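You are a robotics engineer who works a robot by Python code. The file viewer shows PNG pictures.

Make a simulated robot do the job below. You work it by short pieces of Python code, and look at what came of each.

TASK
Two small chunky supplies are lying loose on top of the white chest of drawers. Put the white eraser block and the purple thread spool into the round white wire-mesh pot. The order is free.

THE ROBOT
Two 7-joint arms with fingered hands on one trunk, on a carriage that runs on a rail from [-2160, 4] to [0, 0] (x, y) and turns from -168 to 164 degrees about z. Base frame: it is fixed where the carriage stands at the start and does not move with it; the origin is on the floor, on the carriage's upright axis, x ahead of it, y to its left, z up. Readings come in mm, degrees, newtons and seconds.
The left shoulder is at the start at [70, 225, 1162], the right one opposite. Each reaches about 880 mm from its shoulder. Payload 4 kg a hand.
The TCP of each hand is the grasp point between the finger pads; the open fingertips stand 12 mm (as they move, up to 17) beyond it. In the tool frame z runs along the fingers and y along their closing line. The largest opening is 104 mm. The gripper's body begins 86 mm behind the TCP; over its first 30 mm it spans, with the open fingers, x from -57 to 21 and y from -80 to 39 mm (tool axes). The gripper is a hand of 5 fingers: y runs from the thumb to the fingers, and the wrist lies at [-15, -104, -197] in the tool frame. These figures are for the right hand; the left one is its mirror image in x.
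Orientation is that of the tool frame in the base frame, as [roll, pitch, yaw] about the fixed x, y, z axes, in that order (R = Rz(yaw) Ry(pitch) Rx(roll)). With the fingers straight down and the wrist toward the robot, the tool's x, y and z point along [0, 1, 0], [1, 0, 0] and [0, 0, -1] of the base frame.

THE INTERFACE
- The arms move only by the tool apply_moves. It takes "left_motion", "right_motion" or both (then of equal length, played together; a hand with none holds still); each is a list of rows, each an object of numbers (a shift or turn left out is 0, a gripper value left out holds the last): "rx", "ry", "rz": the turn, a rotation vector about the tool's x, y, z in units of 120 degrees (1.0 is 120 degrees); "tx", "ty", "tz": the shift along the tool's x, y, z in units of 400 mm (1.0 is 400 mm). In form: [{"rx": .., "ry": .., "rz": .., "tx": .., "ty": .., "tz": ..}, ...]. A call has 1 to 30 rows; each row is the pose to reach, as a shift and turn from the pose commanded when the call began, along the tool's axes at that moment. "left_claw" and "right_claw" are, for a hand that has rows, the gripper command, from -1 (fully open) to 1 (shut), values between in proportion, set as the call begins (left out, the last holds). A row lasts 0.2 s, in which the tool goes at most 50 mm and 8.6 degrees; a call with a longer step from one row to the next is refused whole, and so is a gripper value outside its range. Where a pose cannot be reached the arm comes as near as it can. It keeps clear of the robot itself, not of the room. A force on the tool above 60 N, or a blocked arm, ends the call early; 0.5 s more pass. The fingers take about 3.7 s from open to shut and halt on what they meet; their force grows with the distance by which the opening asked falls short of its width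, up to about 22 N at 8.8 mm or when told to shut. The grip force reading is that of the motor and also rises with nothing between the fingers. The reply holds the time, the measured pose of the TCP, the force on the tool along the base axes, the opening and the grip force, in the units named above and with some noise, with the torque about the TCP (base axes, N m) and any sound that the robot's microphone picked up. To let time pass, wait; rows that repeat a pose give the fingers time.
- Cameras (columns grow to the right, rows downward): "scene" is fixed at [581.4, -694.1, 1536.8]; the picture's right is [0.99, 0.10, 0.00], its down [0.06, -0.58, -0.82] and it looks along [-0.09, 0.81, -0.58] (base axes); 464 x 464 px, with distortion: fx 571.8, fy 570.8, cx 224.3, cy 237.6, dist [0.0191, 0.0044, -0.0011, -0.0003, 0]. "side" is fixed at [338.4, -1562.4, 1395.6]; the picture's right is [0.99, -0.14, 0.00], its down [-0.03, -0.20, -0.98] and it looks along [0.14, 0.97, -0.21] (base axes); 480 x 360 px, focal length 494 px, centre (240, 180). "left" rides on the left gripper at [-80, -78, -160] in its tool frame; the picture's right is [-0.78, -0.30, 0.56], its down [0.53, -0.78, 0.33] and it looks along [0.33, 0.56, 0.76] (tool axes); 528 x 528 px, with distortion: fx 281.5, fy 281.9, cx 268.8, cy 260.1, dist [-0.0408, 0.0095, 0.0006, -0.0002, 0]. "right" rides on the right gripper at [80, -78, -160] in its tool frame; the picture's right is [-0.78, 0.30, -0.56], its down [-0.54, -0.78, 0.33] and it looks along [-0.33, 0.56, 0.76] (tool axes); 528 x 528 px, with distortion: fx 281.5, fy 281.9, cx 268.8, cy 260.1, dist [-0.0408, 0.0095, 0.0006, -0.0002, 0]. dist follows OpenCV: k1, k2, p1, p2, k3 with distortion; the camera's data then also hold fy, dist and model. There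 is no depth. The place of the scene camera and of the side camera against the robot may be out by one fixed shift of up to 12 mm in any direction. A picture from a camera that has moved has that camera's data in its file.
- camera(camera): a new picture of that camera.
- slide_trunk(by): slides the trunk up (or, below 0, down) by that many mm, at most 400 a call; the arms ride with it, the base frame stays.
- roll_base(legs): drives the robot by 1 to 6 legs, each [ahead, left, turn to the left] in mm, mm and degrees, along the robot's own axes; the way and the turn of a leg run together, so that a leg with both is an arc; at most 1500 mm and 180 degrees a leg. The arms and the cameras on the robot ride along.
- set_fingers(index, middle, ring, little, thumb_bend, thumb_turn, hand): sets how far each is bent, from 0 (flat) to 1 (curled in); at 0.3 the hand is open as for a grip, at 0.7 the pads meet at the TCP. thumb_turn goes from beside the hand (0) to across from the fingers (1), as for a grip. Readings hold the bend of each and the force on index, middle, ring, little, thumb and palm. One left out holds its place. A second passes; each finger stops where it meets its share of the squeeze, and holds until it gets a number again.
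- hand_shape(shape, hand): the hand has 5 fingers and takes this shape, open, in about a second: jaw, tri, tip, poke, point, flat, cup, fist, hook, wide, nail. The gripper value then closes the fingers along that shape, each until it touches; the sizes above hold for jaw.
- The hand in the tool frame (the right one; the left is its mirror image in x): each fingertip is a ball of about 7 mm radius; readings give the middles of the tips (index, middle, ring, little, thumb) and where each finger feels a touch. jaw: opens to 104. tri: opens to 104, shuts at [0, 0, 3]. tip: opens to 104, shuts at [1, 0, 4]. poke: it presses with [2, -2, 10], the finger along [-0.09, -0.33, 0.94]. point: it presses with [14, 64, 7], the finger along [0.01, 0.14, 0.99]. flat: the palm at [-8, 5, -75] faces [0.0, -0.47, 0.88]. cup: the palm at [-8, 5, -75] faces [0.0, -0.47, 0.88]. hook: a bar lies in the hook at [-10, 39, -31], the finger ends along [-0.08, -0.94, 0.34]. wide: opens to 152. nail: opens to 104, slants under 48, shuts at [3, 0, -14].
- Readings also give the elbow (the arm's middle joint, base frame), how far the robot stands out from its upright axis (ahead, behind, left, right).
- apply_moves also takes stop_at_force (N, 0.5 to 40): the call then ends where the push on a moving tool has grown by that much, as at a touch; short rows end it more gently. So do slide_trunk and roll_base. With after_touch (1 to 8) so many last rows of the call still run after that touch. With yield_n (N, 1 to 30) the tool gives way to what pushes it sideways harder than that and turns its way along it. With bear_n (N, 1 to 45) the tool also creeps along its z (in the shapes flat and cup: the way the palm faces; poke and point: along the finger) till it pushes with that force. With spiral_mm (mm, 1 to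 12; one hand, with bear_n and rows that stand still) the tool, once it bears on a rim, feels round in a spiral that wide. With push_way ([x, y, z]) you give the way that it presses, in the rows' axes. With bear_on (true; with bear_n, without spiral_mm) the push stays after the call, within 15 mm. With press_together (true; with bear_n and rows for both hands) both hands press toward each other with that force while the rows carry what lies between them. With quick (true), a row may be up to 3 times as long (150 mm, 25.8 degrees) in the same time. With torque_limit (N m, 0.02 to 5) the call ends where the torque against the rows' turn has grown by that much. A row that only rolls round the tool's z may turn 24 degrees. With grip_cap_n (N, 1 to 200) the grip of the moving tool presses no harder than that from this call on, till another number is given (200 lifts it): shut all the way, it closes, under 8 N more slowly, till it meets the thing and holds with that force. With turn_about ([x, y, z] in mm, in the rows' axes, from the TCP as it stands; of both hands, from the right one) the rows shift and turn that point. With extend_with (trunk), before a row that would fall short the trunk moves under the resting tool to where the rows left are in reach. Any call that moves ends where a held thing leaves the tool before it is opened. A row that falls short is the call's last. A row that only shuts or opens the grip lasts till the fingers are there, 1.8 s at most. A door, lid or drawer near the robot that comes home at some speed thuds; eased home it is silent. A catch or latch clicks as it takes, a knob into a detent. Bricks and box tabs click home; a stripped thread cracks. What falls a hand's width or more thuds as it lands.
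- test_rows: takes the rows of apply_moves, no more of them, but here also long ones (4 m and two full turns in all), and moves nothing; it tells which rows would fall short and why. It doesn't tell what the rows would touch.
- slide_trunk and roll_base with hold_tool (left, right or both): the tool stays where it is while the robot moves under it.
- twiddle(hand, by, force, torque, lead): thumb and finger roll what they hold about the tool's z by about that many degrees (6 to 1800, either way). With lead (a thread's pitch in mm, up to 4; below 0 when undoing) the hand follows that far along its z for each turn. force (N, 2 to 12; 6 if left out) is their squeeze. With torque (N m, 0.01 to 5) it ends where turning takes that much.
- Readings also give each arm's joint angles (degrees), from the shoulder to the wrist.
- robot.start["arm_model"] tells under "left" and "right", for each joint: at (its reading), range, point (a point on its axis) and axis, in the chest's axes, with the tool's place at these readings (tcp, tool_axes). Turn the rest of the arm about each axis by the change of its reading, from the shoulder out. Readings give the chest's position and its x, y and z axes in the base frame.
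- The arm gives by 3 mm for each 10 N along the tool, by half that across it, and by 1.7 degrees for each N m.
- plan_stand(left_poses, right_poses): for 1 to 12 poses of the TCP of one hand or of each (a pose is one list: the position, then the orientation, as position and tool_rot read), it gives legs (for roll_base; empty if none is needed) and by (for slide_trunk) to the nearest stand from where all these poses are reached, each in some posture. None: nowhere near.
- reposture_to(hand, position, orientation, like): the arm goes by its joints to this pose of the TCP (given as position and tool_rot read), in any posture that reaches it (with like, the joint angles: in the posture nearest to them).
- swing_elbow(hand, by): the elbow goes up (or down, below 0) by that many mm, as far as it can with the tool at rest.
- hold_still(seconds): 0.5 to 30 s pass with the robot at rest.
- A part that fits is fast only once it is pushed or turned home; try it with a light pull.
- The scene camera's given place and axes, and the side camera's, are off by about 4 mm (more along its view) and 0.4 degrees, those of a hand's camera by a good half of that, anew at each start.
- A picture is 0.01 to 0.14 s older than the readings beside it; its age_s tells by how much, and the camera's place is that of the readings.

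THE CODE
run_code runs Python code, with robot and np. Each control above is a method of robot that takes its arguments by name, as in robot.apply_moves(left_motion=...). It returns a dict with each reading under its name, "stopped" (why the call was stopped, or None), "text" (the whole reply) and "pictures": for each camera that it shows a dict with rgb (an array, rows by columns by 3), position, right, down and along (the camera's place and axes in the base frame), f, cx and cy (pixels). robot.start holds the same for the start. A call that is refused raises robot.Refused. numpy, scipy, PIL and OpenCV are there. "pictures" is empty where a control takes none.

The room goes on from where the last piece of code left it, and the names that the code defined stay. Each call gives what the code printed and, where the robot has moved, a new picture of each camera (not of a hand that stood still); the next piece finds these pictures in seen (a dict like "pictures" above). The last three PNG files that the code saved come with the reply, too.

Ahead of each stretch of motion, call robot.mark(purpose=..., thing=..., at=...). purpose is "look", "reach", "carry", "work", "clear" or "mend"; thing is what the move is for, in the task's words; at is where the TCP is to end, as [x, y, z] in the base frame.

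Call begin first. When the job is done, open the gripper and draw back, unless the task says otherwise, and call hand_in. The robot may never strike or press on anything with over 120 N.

Request:
begin()

```text
The code runs in /workdir/runs/start0.
t: 0.0
left_position: [600.8, 173.8, 1249.7]
left_tool_rot: [-179.9, 0.0, 90.0]
left_wrist_force: [0.2, -0.1, 0.0]
left_ft_torque: [-0.01, -0.02, -0.01]
left_width: 103.7
left_grasp_force: 0.0
left_shape: jaw
left_bend: [0.3, 0.3, 0.3, 0.3, 0.3, 0.97]
left_finger forces: [0.1, 0.0, 0.0, 0.0, 0.0, 0.0]
left_fingertips: [[-6.5, 58.1, 3.1], [10.4, 59.2, 4.3], [27.9, 60.2, -0.3], [43.0, 57.3, -19.1], [-0.1, -59.1, 2.9]]
left_joint angles: [94.8, 25.8, -42.4, 85.0, 55.0, -115.2, 38.7]
left_elbow: [380.9, 357.9, 1202.4]
right_position: [497.3, -330.6, 1167.9]
right_tool_rot: [-180.0, 0.0, 90.0]
right_wrist_force: [-0.5, 0.7, -0.2]
right_ft_torque: [0.02, 0.02, -0.03]
right_width: 103.9
right_grasp_force: 0.0
right_shape: jaw
right_bend: [0.3, 0.3, 0.3, 0.3, 0.3, 0.97]
right_finger forces: [0.1, 0.0, 0.0, 0.0, 0.0, 0.0]
right_fingertips: [[5.5, 58.4, 2.8], [-10.3, 59.3, 4.0], [-27.9, 58.7, 0.8], [-43.0, 57.1, -19.8], [0.5, -58.8, 1.7]]
right_joint angles: [76.6, 60.6, -32.4, 112.4, -107.2, 108.0, -142.8]
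right_elbow: [247.9, -515.7, 1137.3]
trunk travel left (down, up): [-657.0, 283.0]
robot x, y, heading: [-1.0, -3.3, -0.1]
stands out: [676.0, 2381.0, 441.0, 596.0]
chest position: [-0.2, 0.4, 1161.6]
chest axes: [[1.0, 0.0, 0.0], [0.0, 1.0, 0.0], [0.0, 0.0, 1.0]]
at 0 s; pictures: scene, right, left, side
```

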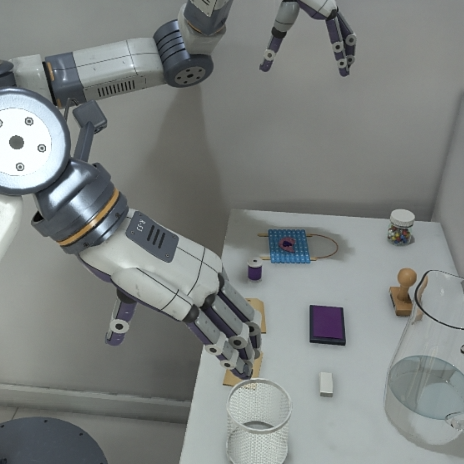

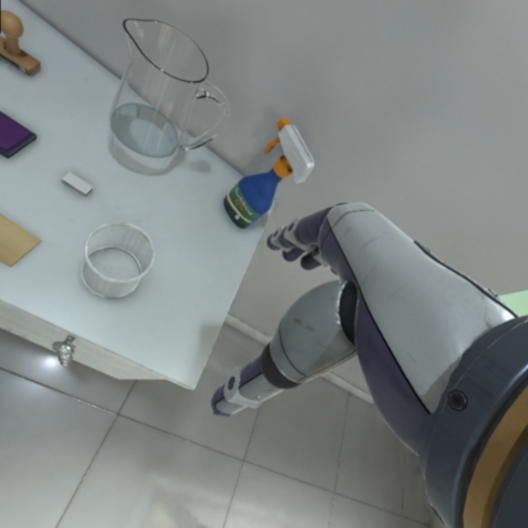

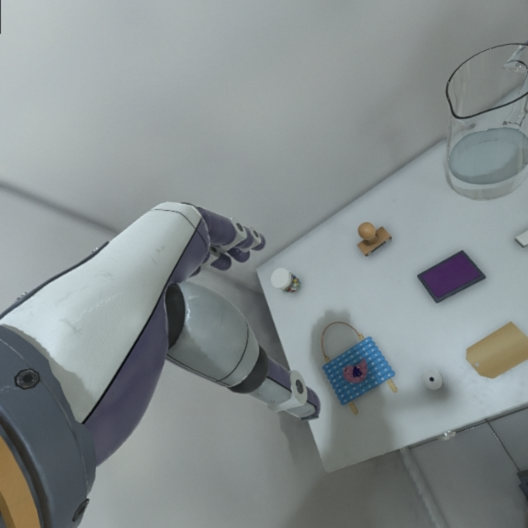

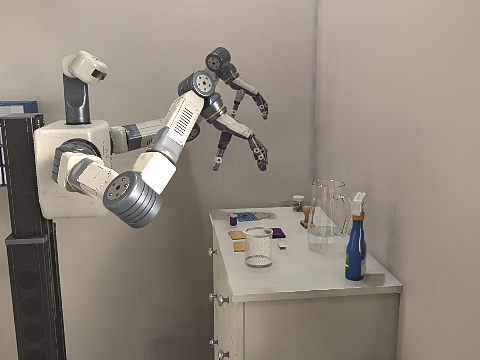

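```python
import cv2, pickle
from PIL import Image
S=robot.start
print(S.keys())
P0=S['pictures']
for k,v in P0.items():
    print(k,{a:(b if a!='rgb' else b.shape) for a,b in v.items()})
print(S['arm_model'])
def crop(pic,x0,y0,x1,y1,s,name):
    im=Image.fromarray(np.asarray(pic['rgb']).astype(np.uint8)).crop((x0,y0,x1,y1)).resize(((x1-x0)*s,(y1-y0)*s),Image.BICUBIC)
    im.save(name)
crop(P0['scene'],200,230,380,464,5,'a.png')
crop(P0['right'],0,150,180,320,6,'b.png')
crop(P0['left'],380,210,528,420,5,'c.png')
```

```text
dict_keys(['stopped', 'text', 't', 'left_position', 'left_tool_rot', 'left_wrist_force', 'left_ft_torque', 'left_width', 'left_grasp_force', 'left_shape', 'left_bend', 'left_finger forces', 'left_fingertips', 'left_joint angles', 'left_elbow', 'right_position', 'right_tool_rot', 'right_wrist_force', 'right_ft_torque', 'right_width', 'right_grasp_force', 'right_shape', 'right_bend', 'right_finger forces', 'right_fingertips', 'right_joint angles', 'right_elbow', 'trunk travel left (down, up)', 'robot x, y, heading', 'stands out', 'chest position', 'chest axes', 'pictures', 'arm_model'])
scene {'position': array([ 581.4, -694.1, 1536.8]), 'right': array([0.9945, 0.1049, 0.    ]), 'down': array([ 0.0607, -0.5757, -0.8154]), 'along': array([-0.0855,  0.8109, -0.5789]), 'f': 571.8, 'cx': 224.3, 'cy': 237.6, 'fy': 570.8, 'dist': array([ 0.0191,  0.0044, -0.0011, -0.0003,  0.    ]), 'model': 'radial', 'age_s': 0.088, 'rgb': (464, 464, 3)}
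right {'position': array([ 419.7, -249.8, 1328. ]), 'right': array([ 0.2968, -0.7761,  0.5563]), 'down': array([-0.7767, -0.5353, -0.3322]), 'along': array([ 0.5556, -0.3334, -0.7617]), 'f': 281.5, 'cx': 268.8, 'cy': 260.1, 'fy': 281.9, 'dist': array([-0.0408,  0.0095,  0.0006, -0.0002,  0.    ]), 'model': 'radial', 'age_s': 0.049, 'rgb': (528, 528, 3)}
left {'position': array([ 524.8,   93. , 1409.9]), 'right': array([-0.2953, -0.7767, -0.5563]), 'down': array([-0.7773,  0.5339, -0.3327]), 'along': array([ 0.5554,  0.3342, -0.7614]), 'f': 281.5, 'cx': 268.8, 'cy': 260.1, 'fy': 281.9, 'dist': array([-0.0408,  0.0095,  0.0006, -0.0002,  0.    ]), 'model': 'radial', 'age_s': 0.038, 'rgb': (528, 528, 3)}
side {'position': array([  338.4, -1562.4,  1395.6]), 'right': array([ 0.9904, -0.1385,  0.    ]), 'down': array([-0.0286, -0.2043, -0.9785]), 'along': array([ 0.1355,  0.9691, -0.2063]), 'f': 494.5, 'cx': 240.0, 'cy': 180.0, 'age_s': 0.102, 'rgb': (360, 480, 3)}
{'left': {'at': [94.77, 25.78, -42.36, 84.98, 55.0, -115.17, 38.74], 'range': [[-66.0, 170.0], [-23.0, 147.0], [-147.0, 147.0], [2.0, 144.0], [-164.0, 164.0], [-115.0, 115.0], [-172.0, 172.0]], 'point': [[70.0, 155.0, 0.0], [70.0, 225.0, 0.0], [161.5, 269.4, 7.6], [379.7, 360.7, 40.7], [428.7, 312.5, 119.1], [495.8, 189.2, 285.5], [528.9, 189.2, 241.5]], 'axis': [[0.0, -1.0, 0.0], [-0.0832, 0.0, 0.9965], [-0.8974, -0.4349, -0.075], [0.3763, -0.6654, -0.6447], [-0.3082, 0.5663, -0.7644], [-0.4999, -0.7801, -0.3763], [-0.6015, 0.0001, 0.7989]], 'slides': [False, False, False, False, False, False, False], 'tcp': [600.1, 174.2, 88.2], 'tool_axes': [[-0.0001, 1.0, -0.0002], [1.0, 0.0001, -0.0004], [-0.0004, -0.0002, -1.0]]}, 'right': {'at': [76.61, 60.57, -32.45, 112.39, -107.24, 107.98, -142.78], 'range': [[-66.0, 170.0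], [-23.0, 147.0], [-147.0, 147.0], [2.0, 144.0], [-164.0, 164.0], [-115.0, 115.0], [-172.0, 172.0]], 'point': [[70.0, -155.0, 0.0], [70.0, -225.0, 0.0], [118.7, -313.8, -11.6], [245.5, -515.9, -24.4], [302.2, -471.0, 50.8], [393.4, -345.8, 203.6], [426.5, -345.8, 159.7]], 'axis': [[0.0, -1.0, 0.0], [-0.2316, 0.0, -0.9728], [0.478, -0.871, -0.1138], [-0.5908, -0.4147, 0.6921], [0.419, 0.5754, 0.7024], [-0.4835, 0.7961, -0.3638], [0.6017, 0.0004, -0.7988]], 'slides': [False, False, False, False, False, False, False], 'tcp': [497.8, -330.8, 6.4], 'tool_axes': [[-0.0005, 1.0, 0.0001], [1.0, 0.0005, -0.0002], [-0.0002, 0.0001, -1.0]]}}
at 0 s; pictures: a.png, b.png, c.png
```

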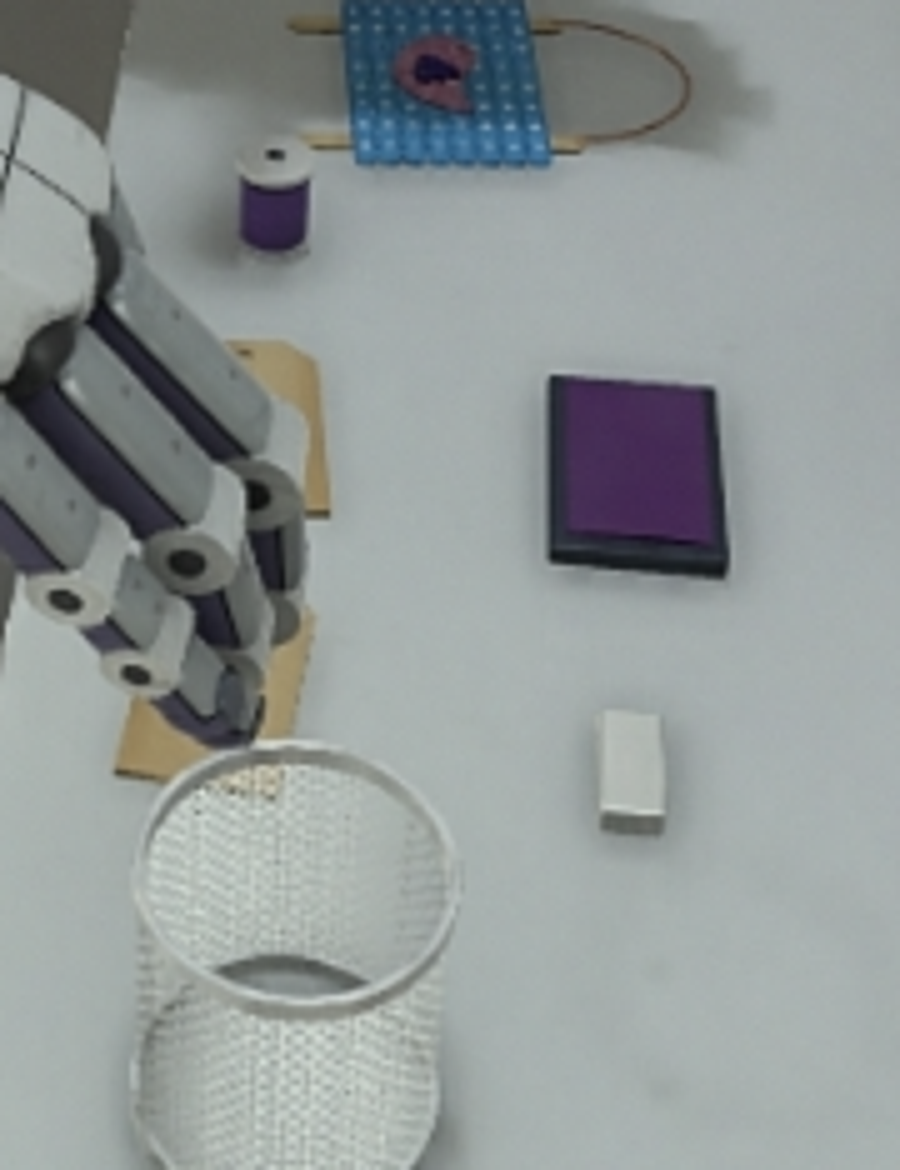

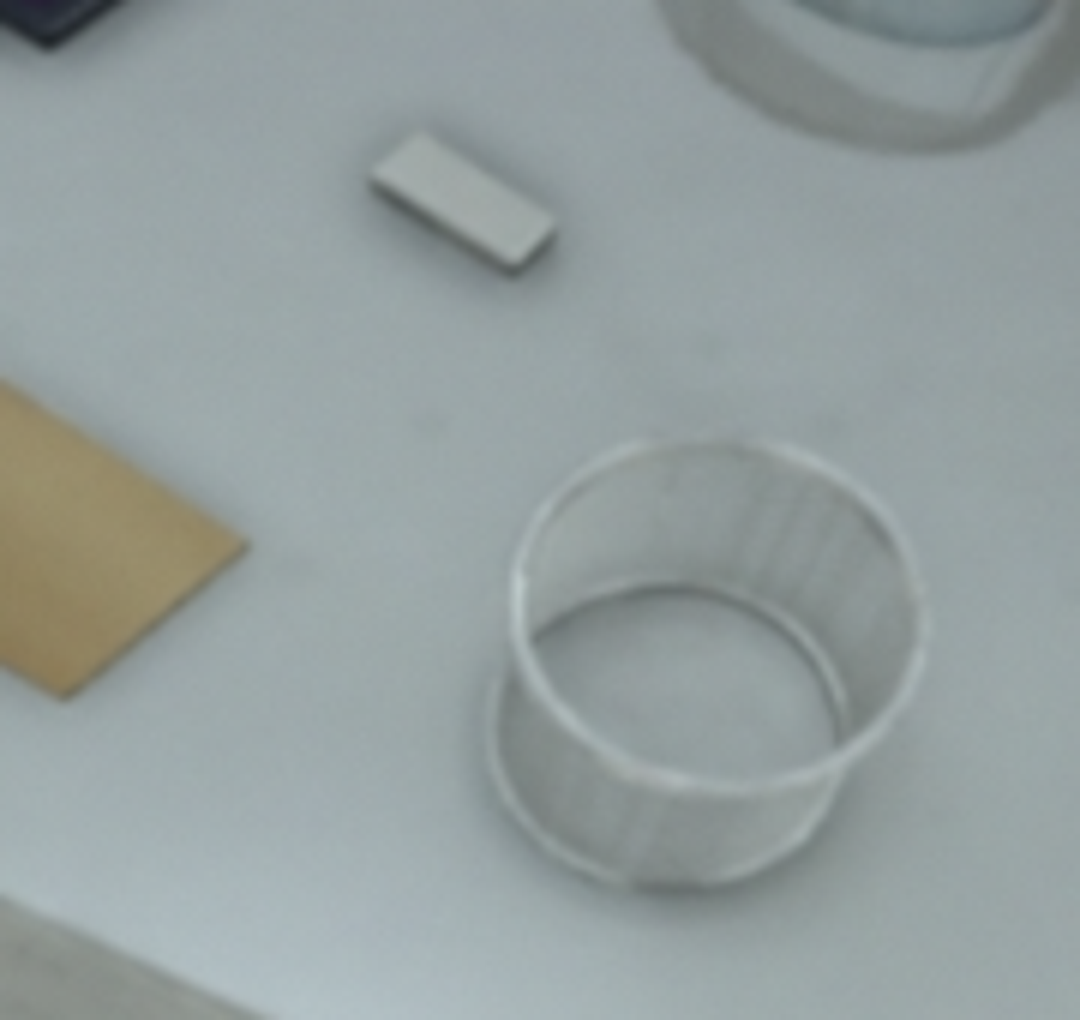

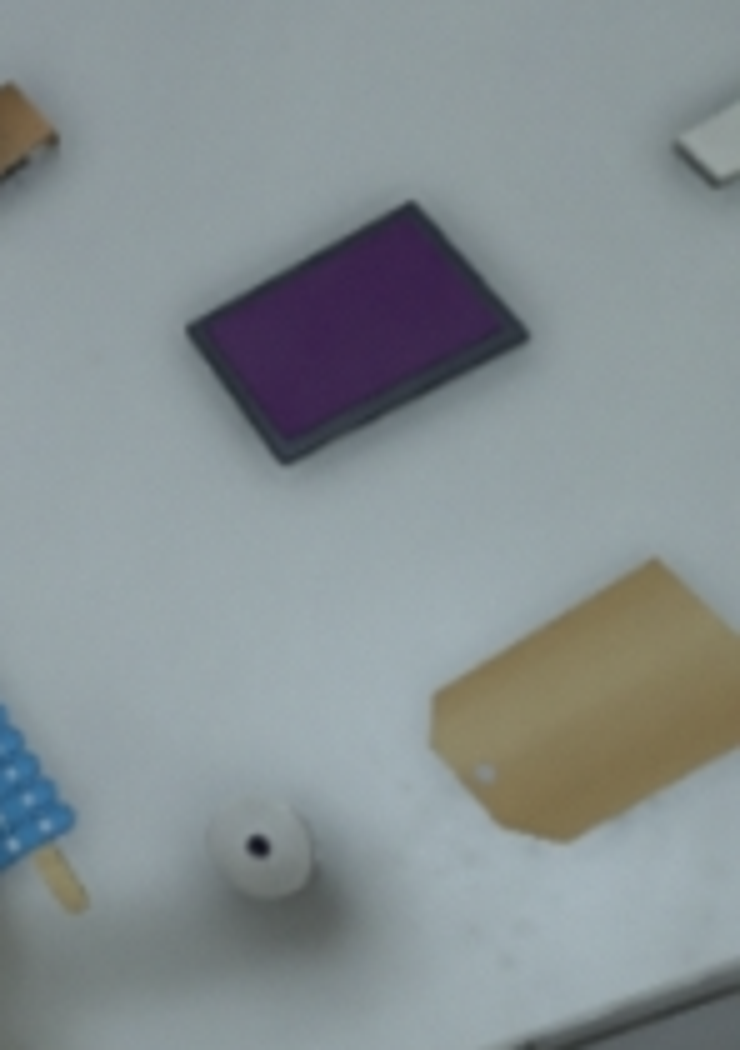

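```python
from scipy.spatial.transform import Rotation as Rot, Slerp
from scipy.optimize import least_squares
def KD(p):
    K=np.array([[p['f'],0,p['cx']],[0,p.get('fy',p['f']),p['cy']],[0,0,1.]])
    return K,np.array(p.get('dist',np.zeros(5)),float)
def ax(p):
    M=np.array([p['right'],p['down'],p['along']]).T
    u,s,v=np.linalg.svd(M); return u@v
def ray(p,uv):
    K,D=KD(p)
    n=cv2.undistortPoints(np.array([[uv]],float),K,D)[0,0]
    d=ax(p)@np.array([n[0],n[1],1.]); return np.array(p['position'],float),d/np.linalg.norm(d)
def proj(p,X):
    K,D=KD(p)
    X=np.atleast_2d(np.array(X,float))
    c=(X-p['position'])@ax(p)
    return cv2.projectPoints(c,np.zeros(3),np.zeros(3),K,D)[0][:,0]
def tri(obs):
    A=np.zeros((3,3));b=np.zeros(3);rs=[ray(p,uv) for p,uv in obs]
    for o,d in rs:
        M=np.eye(3)-np.outer(d,d);A+=M;b+=M@o
    X=np.linalg.solve(A,b)
    return X.round(1),[round(float(np.linalg.norm(np.cross(X-o,d))),1) for o,d in rs]
def onz(p,uv,z):
    o,d=ray(p,uv); return (o+d*(z-o[2])/d[2]).round(1)
def C(x0,y0,s): return lambda X,Y:(x0+X/s-.5,y0+Y/s-.5)
a=C(200,230,5);b=C(0,150,6);c=C(380,210,5)
sc,rc,lc,sd=[P0[k] for k in('scene','right','left','side')]
print('spool top',tri([(sc,a(276,155)),(lc,c(259,846))]))
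print('eraser')
print(tri([(sc,a(599,711)),(rc,b(370,173)),(lc,c(720,178))]))
print(tri([(sc,a(661,713)),(rc,b(419,131)),(lc,c(678,140))]))
print(tri([(sc,a(665,814)),(rc,b(557,221))]))
print(tri([(sc,a(600,811)),(rc,b(512,264))]))
print('pad')
for s_,l_ in [((549,375),(285,460)),((717,386),(187,329)),((729,560),(412,202)),((549,548),(529,334))]:
    print(tri([(sc,a(*s_)),(lc,c(*l_))]))
print('tag',tri([(sc,a(330,516)),(lc,c(657,558))]), tri([(sc,a(114,773)),(rc,b(65,700))]))
crop(sd,200,170,410,310,6,'a.png')
```

```text
spool top (array([547.4, 137.4, 895.5]), [2.3, 2.3])
eraser
(array([662.2, -83. , 865.4]), [5.4, 9.0, 5.0])
(array([680. , -82.7, 865.6]), [5.2, 8.4, 4.5])
(array([ 686. , -108.8,  846.1]), [2.5, 2.5])
(array([ 667. , -108.6,  845.2]), [3.0, 3.0])
pad
(array([650.4,  66.3, 860.9]), [0.6, 0.6])
(array([708.1,  67.5, 859.9]), [1.1, 1.1])
(array([707.4, -17.2, 860.8]), [0.2, 0.2])
(array([649.8, -17.7, 860.7]), [0.2, 0.2])
tag (array([576.8,  -4.9, 854.9]), [1.1, 1.1]) (array([ 517. , -102.4,  834.4]), [1.3, 1.3])
at 0 s; pictures: a.png
```

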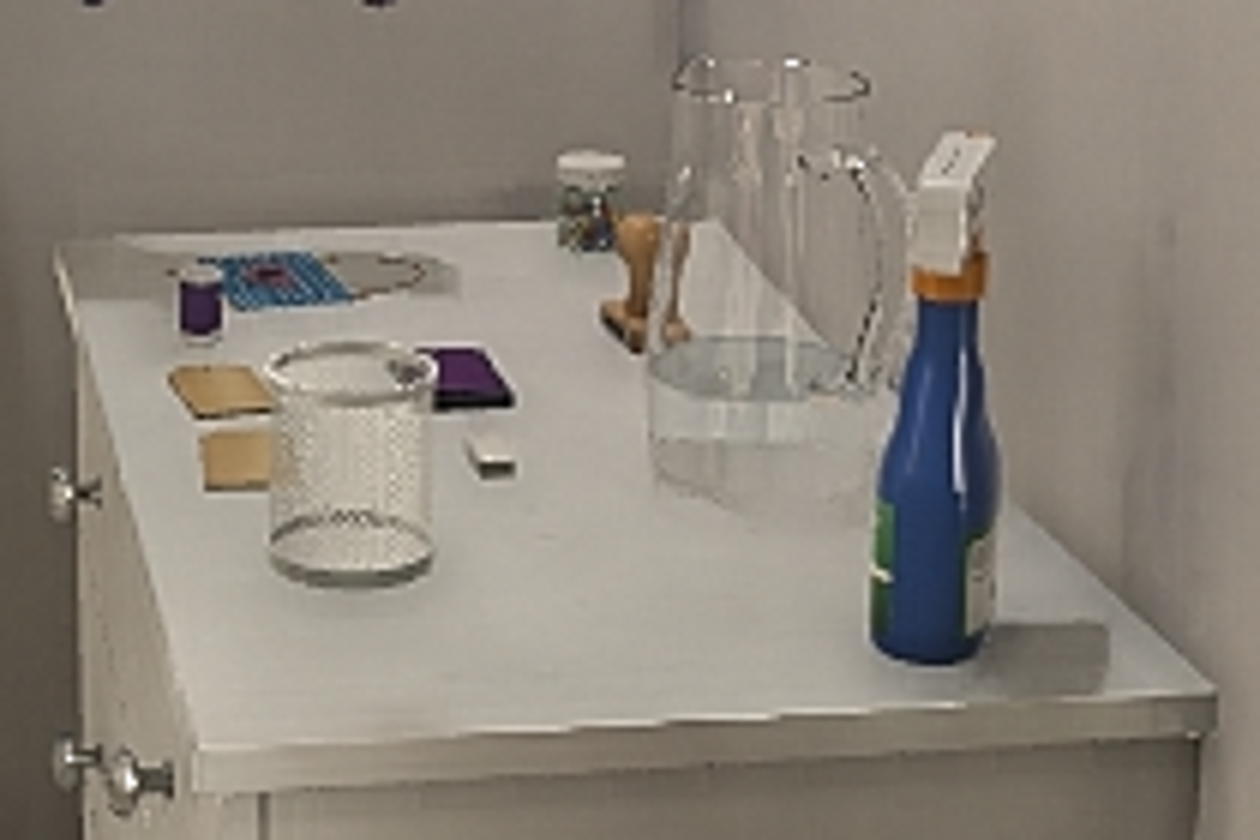

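```python
def avg(cam,n=4):
    ps=[robot.camera(camera=cam)['pictures'][cam] for i in range(n)]
    p=dict(ps[0]); p['rgb']=np.mean([q['rgb'] for q in ps],0)
    for k in('position','right','down','along'): p[k]=np.mean([q[k] for q in ps],0)
    print(cam,p['position'].round(1),np.std([q['position'] for q in ps],0).round(1))
    return p
A0={k:avg(k,5) for k in('scene','right','left','side')}
sc,rc,lc,sd=[A0[k] for k in('scene','right','left','side')]
from PIL import ImageDraw
def pose(r,h):
    return np.array(r[h+'_position'],float),Rot.from_euler('xyz',r[h+'_tool_rot'],degrees=True).as_matrix()
def tips(r,h):
    p,R=pose(r,h); return p+np.array(r[h+'_fingertips'])@R.T
def over(pic,x0,y0,x1,y1,s,name,pts=(),rad=None,lines=()):
    im=Image.fromarray(np.asarray(pic['rgb']).clip(0,255).astype(np.uint8)).crop((x0,y0,x1,y1)).resize(((x1-x0)*s,(y1-y0)*s),Image.BICUBIC)
    d=ImageDraw.Draw(im)
    for X in pts:
        u,v=proj(pic,X)[0]; U=(u+.5-x0)*s;V=(v+.5-y0)*s
        r=3 if rad is None else rad*pic['f']/np.dot(np.array(X)-pic['position'],pic['along'])*s
        d.ellipse((U-r,V-r,U+r,V+r),outline='red')
    for L in lines:
        uv=(proj(pic,L)+.5-[x0,y0])*s
        d.line([tuple(q) for q in uv],fill='red')
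    im.save(name)
T=np.vstack([tips(S,'left'),tips(S,'right')])
over(sc,80,0,380,400,3,'a.png',T,7)
over(sd,200,90,290,190,10,'b.png',T,7)
over(rc,180,190,380,440,4,'c.png',tips(S,'right'),7)
```

```text
scene [ 581.4 -694.1 1536.8] [0. 0. 0.]
right [ 419.7 -249.8 1328. ] [0. 0. 0.]
left [ 524.8   93.  1409.9] [0. 0. 0.]
side [  338.4 -1562.4  1395.6] [0. 0. 0.]
at 0 s; pictures: a.png, b.png, c.png
```

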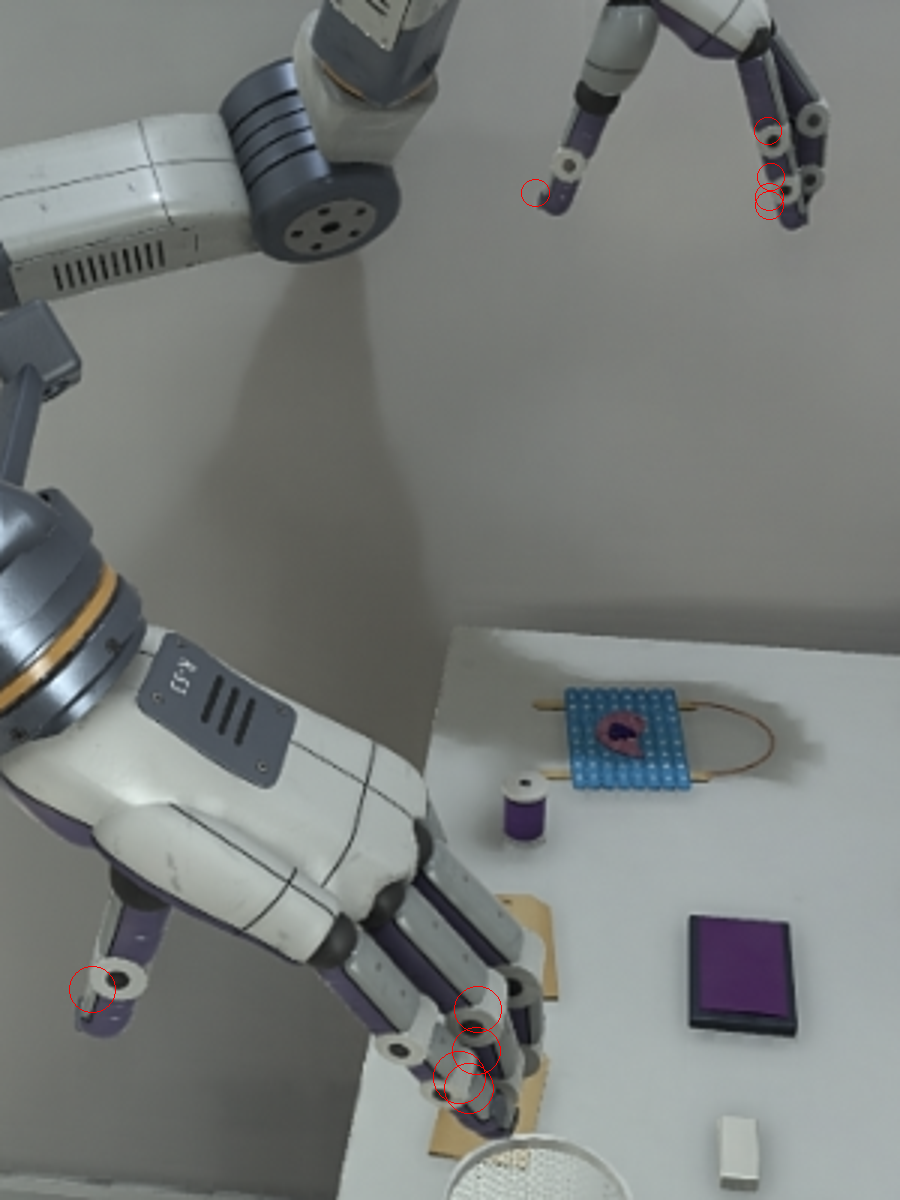

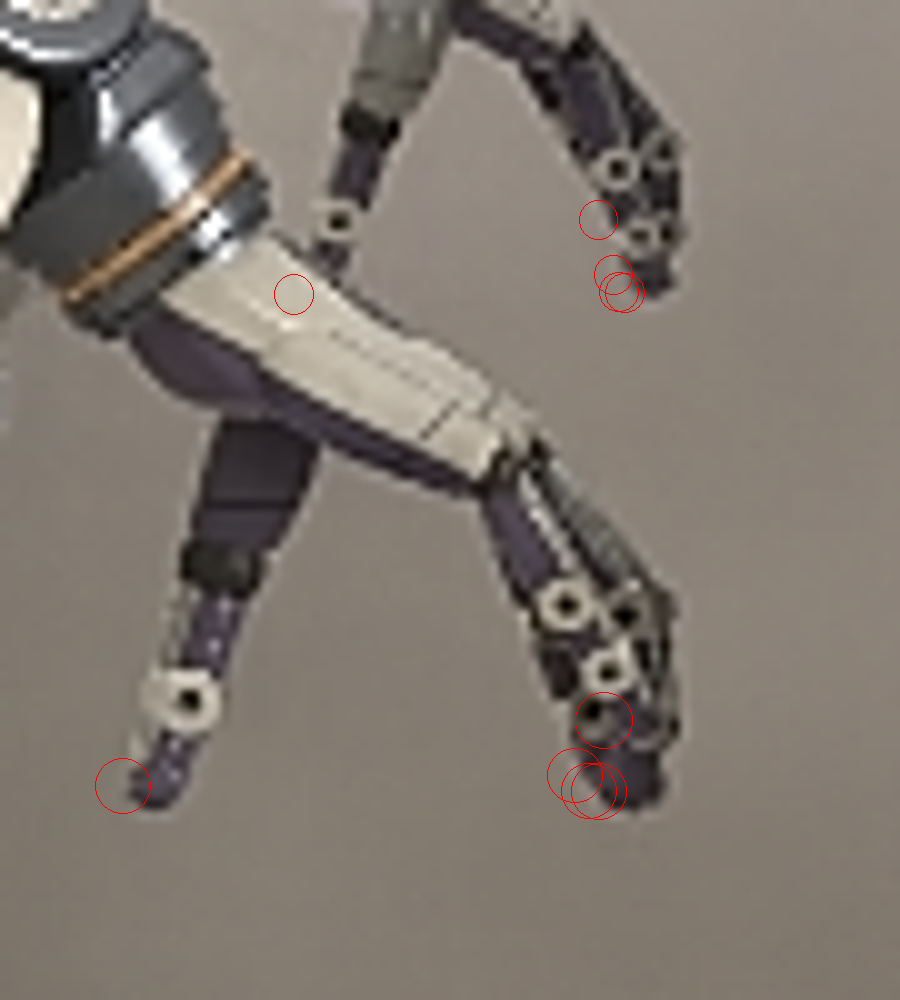

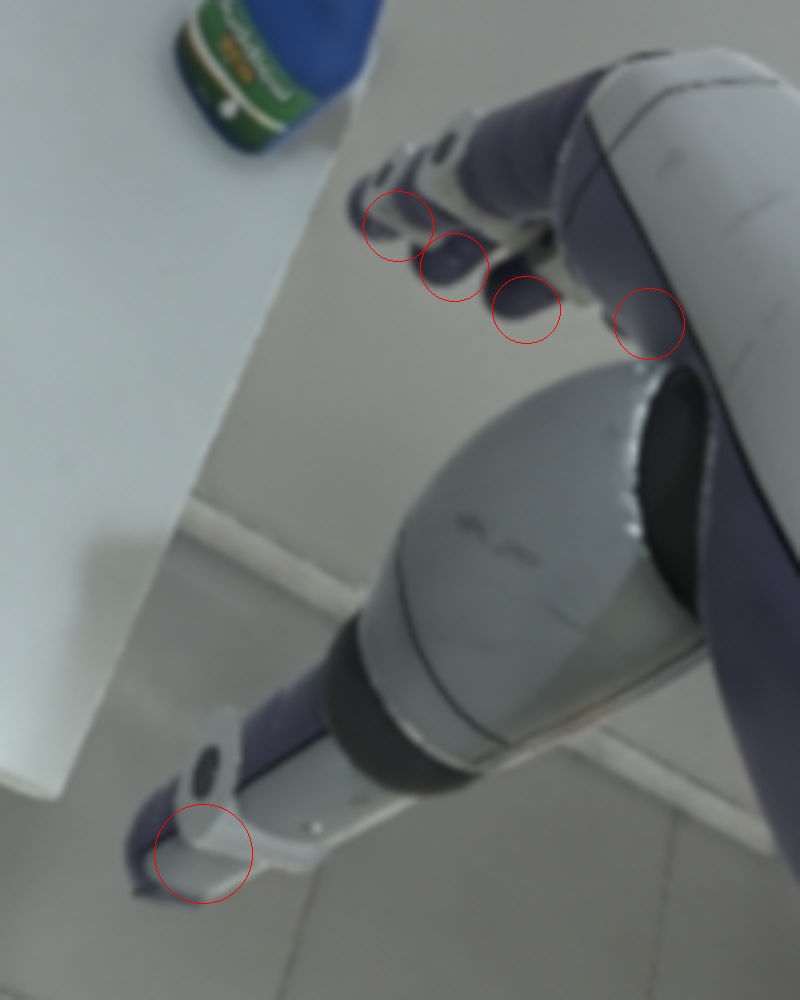

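```python
over(sc,210,190,464,410,5,'a.png')
over(lc,240,200,528,480,4,'b.png',tips(S,'left'),7)
over(rc,0,0,240,400,4,'c.png')
```

```text
at 0 s; pictures: a.png, b.png, c.png
```

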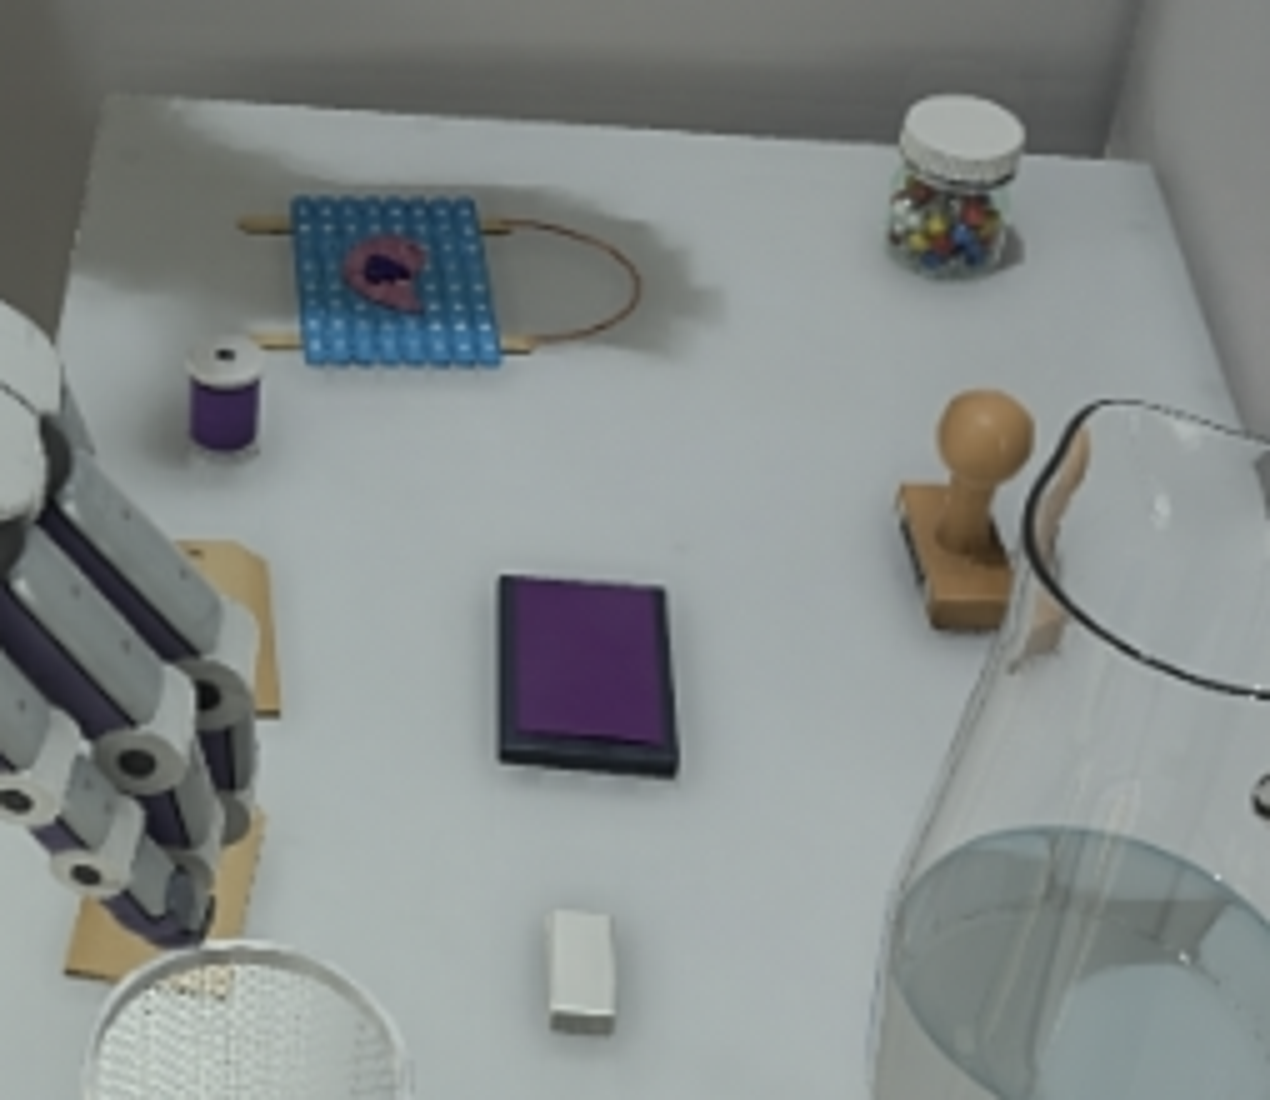

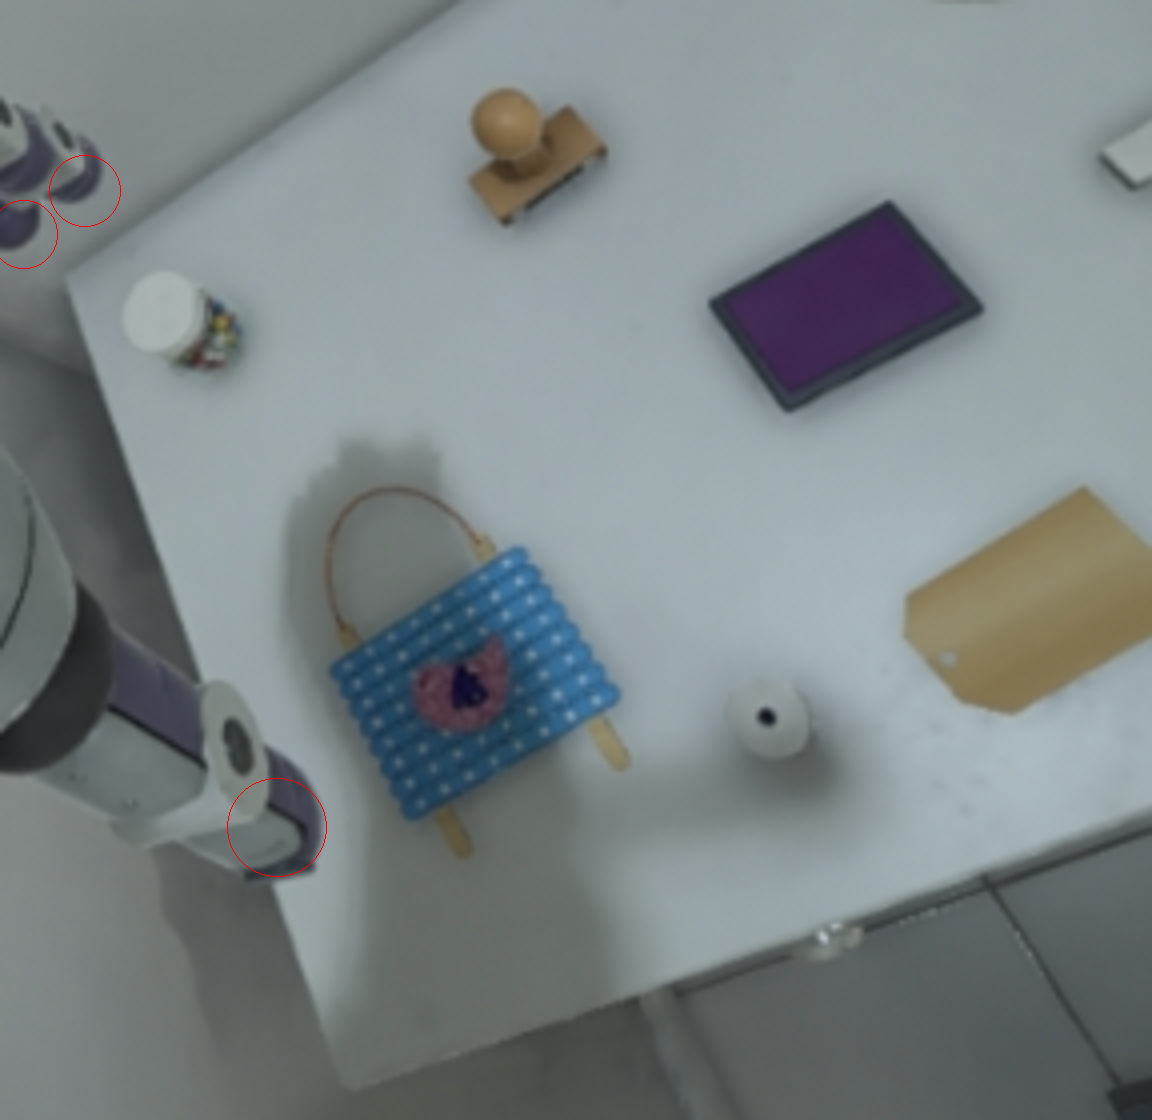

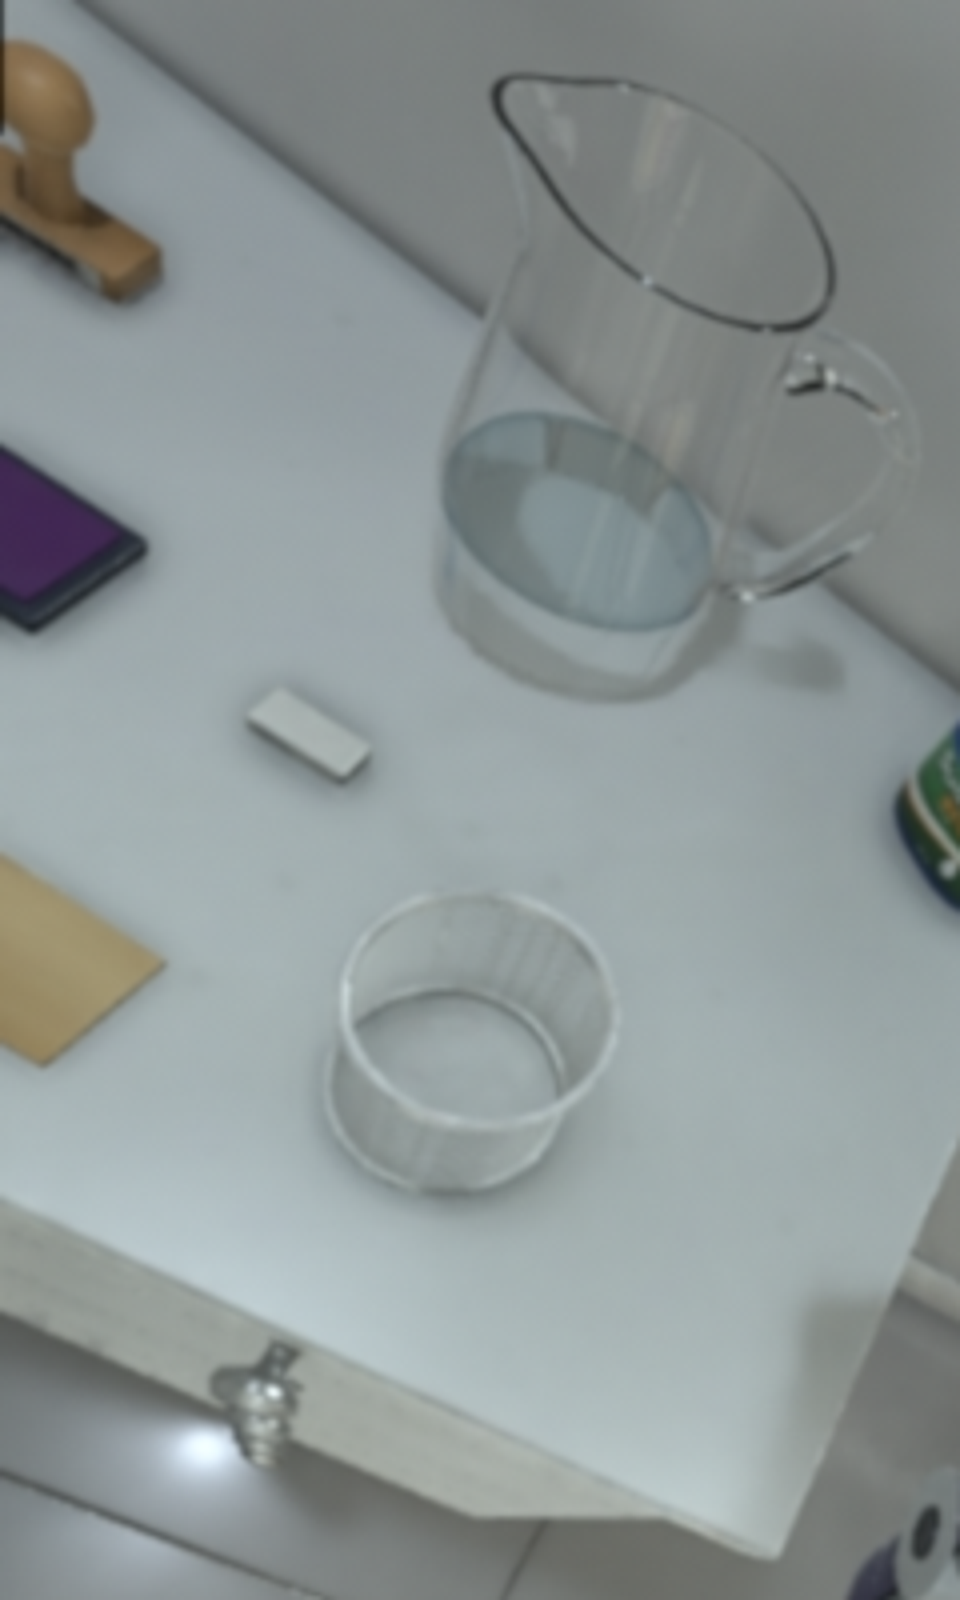

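```python
a=C(210,190,5);b=C(240,200,4);c=C(0,0,4);d=C(200,170,6);c6=C(0,150,6)
L={
'FL':[('sc',a(107,95)),('lc',b(349,1091)),('sd',d(55,243))],
'FR':[('sc',a(1150,163)),('lc',b(66,279)),('sd',d(717,219))],
'NL':[('rc',c(778,1556)),('sd',d(197,748))],
'spool':[('sc',a(225,355)),('lc',b(767,716)),('sd',d(201,273))],
'jar':[('sc',a(963,127)),('lc',b(162,312)),('sd',d(591,157))],
'knob':[('sc',a(986,437)),('lc',b(507,122)),('rc',c(40,98)),('sd',d(637,232))],
'p1':[('sc',a(499,576)),('lc',b(785,409))],
'p2':[('sc',a(665,587)),('lc',b(710,303))],
'p3':[('sc',a(679,762)),('lc',b(889,201)),('rc',c(147,541))],
'p4':[('sc',a(499,750)),('lc',b(983,307)),('rc',c(29,622))],
'e1':[('sc',a(549,911)),('rc',c6(370,173)),('lc',b(1136,182))],
'e2':[('sc',a(611,913)),('rc',c6(419,131)),('lc',b(1102,152))],
'e3':[('sc',a(615,1014)),('rc',c6(557,221)),('sd',d(516,459))],
'e4':[('sc',a(550,1011)),('rc',c6(512,264)),('sd',d(477,460))],
't1':[('sc',a(280,714)),('lc',b(1085,487))],
't2':[('sc',a(65,972)),('rc',c(43,1066)),('sd',d(206,489))],
'th':[('sc',a(195,552)),('lc',b(948,658))],
'st':[('sc',a(238,225)),('lc',b(465,857))],
}
ontable={'FL':0,'FR':0,'NL':0,'t1':1,'t2':1,'th':1,'st':2}
TL=tips(S,'left');TR=tips(S,'right')
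s3=C(80,0,3);d10=C(200,90,10);r4=C(180,190,4)
Kn=[('sc',TL[4],s3(556,201),1.5),('sc',TL[0],s3(794,215),1.5),('sc',TR[4],s3(104,1012),2),
('sd',TR[4],d10(155,785),.8),('sd',(TR[0]+TR[1])/2,d10(637,785),1),('sd',TL[0],d10(654,278),1),
('rc',TR[0],r4(383,207),4),('rc',TR[1],r4(446,252),4),('rc',TR[4],r4(178,850),5),
('lc',TL[0],b(66,168),4),('lc',TL[4],b(275,820),5)]
cams={'sc':sc,'rc':rc,'lc':lc,'sd':sd}
def adj(p,t,r):
    q=dict(p);q['position']=p['position']+t
    M=Rot.from_rotvec(np.radians(r)).as_matrix()@ax(p)
    q['right'],q['down'],q['along']=M.T;return q
names=list(L)
def unpack(x):
    sh=x[24:27]
    cs={k:adj(cams[k],x[6*i:6*i+3]+(sh if k in('sc','sd') else 0),x[6*i+3:6*i+6]) for i,k in enumerate(cams)}
    return cs,x[27],dict(zip(names,x[28:].reshape(-1,3)))
def res(x):
    cs,zt,X=unpack(x);r=[]
    for i,k in enumerate(cams):
        f=1 if k in('sc','sd') else .6
        r+=list(x[6*i:6*i+3]/(3*f))+list(x[6*i+3:6*i+6]/(.3*f))
    r+=list(x[24:27]/6)
    for n in names:
        for k,uv in L[n]: r+=list((proj(cs[k],X[n])[0]-uv)/.6)
        if n in ontable: r.append((X[n][2]-zt-ontable[n])/1)
    for g in('e','p'):
        zs=np.array([X[g+str(i)][2] for i in(1,2,3,4)]); r+=list((zs-zs.mean())/.5)
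    for k,Xk,uv,s in Kn: r+=list((proj(cs[k],Xk)[0]-uv)/s)
    return np.array(r)
x0=np.r_[np.zeros(27),845,np.concatenate([tri([(cams[k],uv) for k,uv in L[n]])[0] for n in names])]
sol=least_squares(res,x0,loss='soft_l1')
CS,zt,X=unpack(sol.x)
print(sol.cost,len(sol.fun),np.abs(sol.fun).max());print(sol.x[:24].reshape(4,6).round(2),sol.x[24:28].round(1))
sig=np.sqrt(np.diag(np.linalg.inv(sol.jac.T@sol.jac)))
for i,n in enumerate(names): print(n,X[n].round(1),sig[28+3*i:31+3*i].round(1))
# pot
a2=C(200,230,5)
rim=[('sc',a2(*q)) for q in[(140,880),(285,748),(457,880),(305,1003),(185,785),(410,792),(190,965),(415,965)]]+[('rc',c6(*q)) for q in[(518,600),(700,440),(925,620),(740,787),(570,485),(870,500),(580,735),(870,740)]]+[('sd',d(*q)) for q in[(350,346),(352,397)]]
def rr(x): return [np.linalg.norm((lambda o,dd:o+dd*(x[2]-o[2])/dd[2])(*ray(CS[k],uv))[:2]-x[:2])-x[3] for k,uv in rim[:16]]
s2=least_squares(rr,[580,-220,930,45]);print('rim',s2.x.round(1),s2.fun.round(1))
pot=s2.x
def circ(cn,r): t=np.linspace(0,2*np.pi,50);return np.array(cn)+np.c_[r*np.cos(t),r*np.sin(t),0*t]
sp=X['spool']
ls=[circ(pot[:3],pot[3]),circ([pot[0],pot[1],zt],pot[3]),circ(sp,13.5),circ([sp[0],sp[1],zt],13.5)]
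over(CS['sd'],200,170,410,310,6,'a.png',lines=ls)
over(CS['sc'],200,230,380,464,5,'b.png',lines=ls)
print('jug spout',tri([(CS['rc'],c(497,85)),(CS['sc'],a(1095,403))]))
print('jug base',[onz(CS['rc'],c(*q),zt) for q in[(440,600),(520,680),(610,700),(720,650)]])
```

```text
24.475447932337257 162 4.7218470541921915
[[-0.6   0.6  -0.71  0.16 -0.26  0.55]
 [-0.3  -3.95 -0.19 -0.11 -0.02 -0.09]
 [-1.99  0.89 -2.77  0.13  0.24 -0.28]
 [-0.19  0.72  0.54 -0.11  0.1   0.12]] [-3.600e+00  1.010e+01 -6.000e-01  8.626e+02]
FL [472.1 374.9 862.5] [2.  3.3 2.4]
FR [918.5 374.8 862.4] [3.1 3.9 2.4]
NL [ 471.1 -417.3  862.5] [1.5 2.  2.1]
spool [540.9 138.1 905.3] [1.5 2.1 2.3]
jar [818.7 294.5 925.3] [2.4 3.3 2.9]
knob [799.4  96.7 926.5] [2.  2.3 2.3]
p1 [642.2  69.6 870.8] [1.7 2.1 2.2]
p2 [698.   69.5 870.9] [1.8 2.2 2.2]
p3 [698.2 -13.2 870.8] [1.7 1.9 2.2]
p4 [641.9 -13.2 870.9] [1.5 1.9 2.2]
e1 [655.9 -82.5 873.1] [1.6 1.8 2.2]
e2 [673.4 -82.3 873.2] [1.6 1.8 2.2]
e3 [ 673.5 -120.3  873.2] [1.6 1.8 2.2]
e4 [ 654.9 -120.5  873.2] [1.6 1.8 2.2]
t1 [ 5.699e+02 -5.000e-01  8.639e+02] [1.5 1.9 2.2]
t2 [ 512.4 -115.4  863.5] [1.3 1.8 2.2]
th [536.3  74.  864.4] [1.6 2.1 2.5]
st [537.4 281.8 864.2] [1.8 2.9 2.4]
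rim [ 569.9 -221.1  958.3   39.1] [-0.1 -0.1  0.4 -0.6 -0.9 -0.2 -0.3 -0.5 -0.1 -0.2  0.1  0.4  0.4  0.5
  0.9  0.3]
jug spout (array([ 776.3,  -73.3, 1073.8]), [0.9, 0.9])
jug base [array([760.2, -94.6, 862.6]), array([ 748.9, -140.2,  862.6]), array([ 768.5, -173.7,  862.6]), array([ 834.2, -197. ,  862.6])]
at 0 s; pictures: a.png, b.png
```

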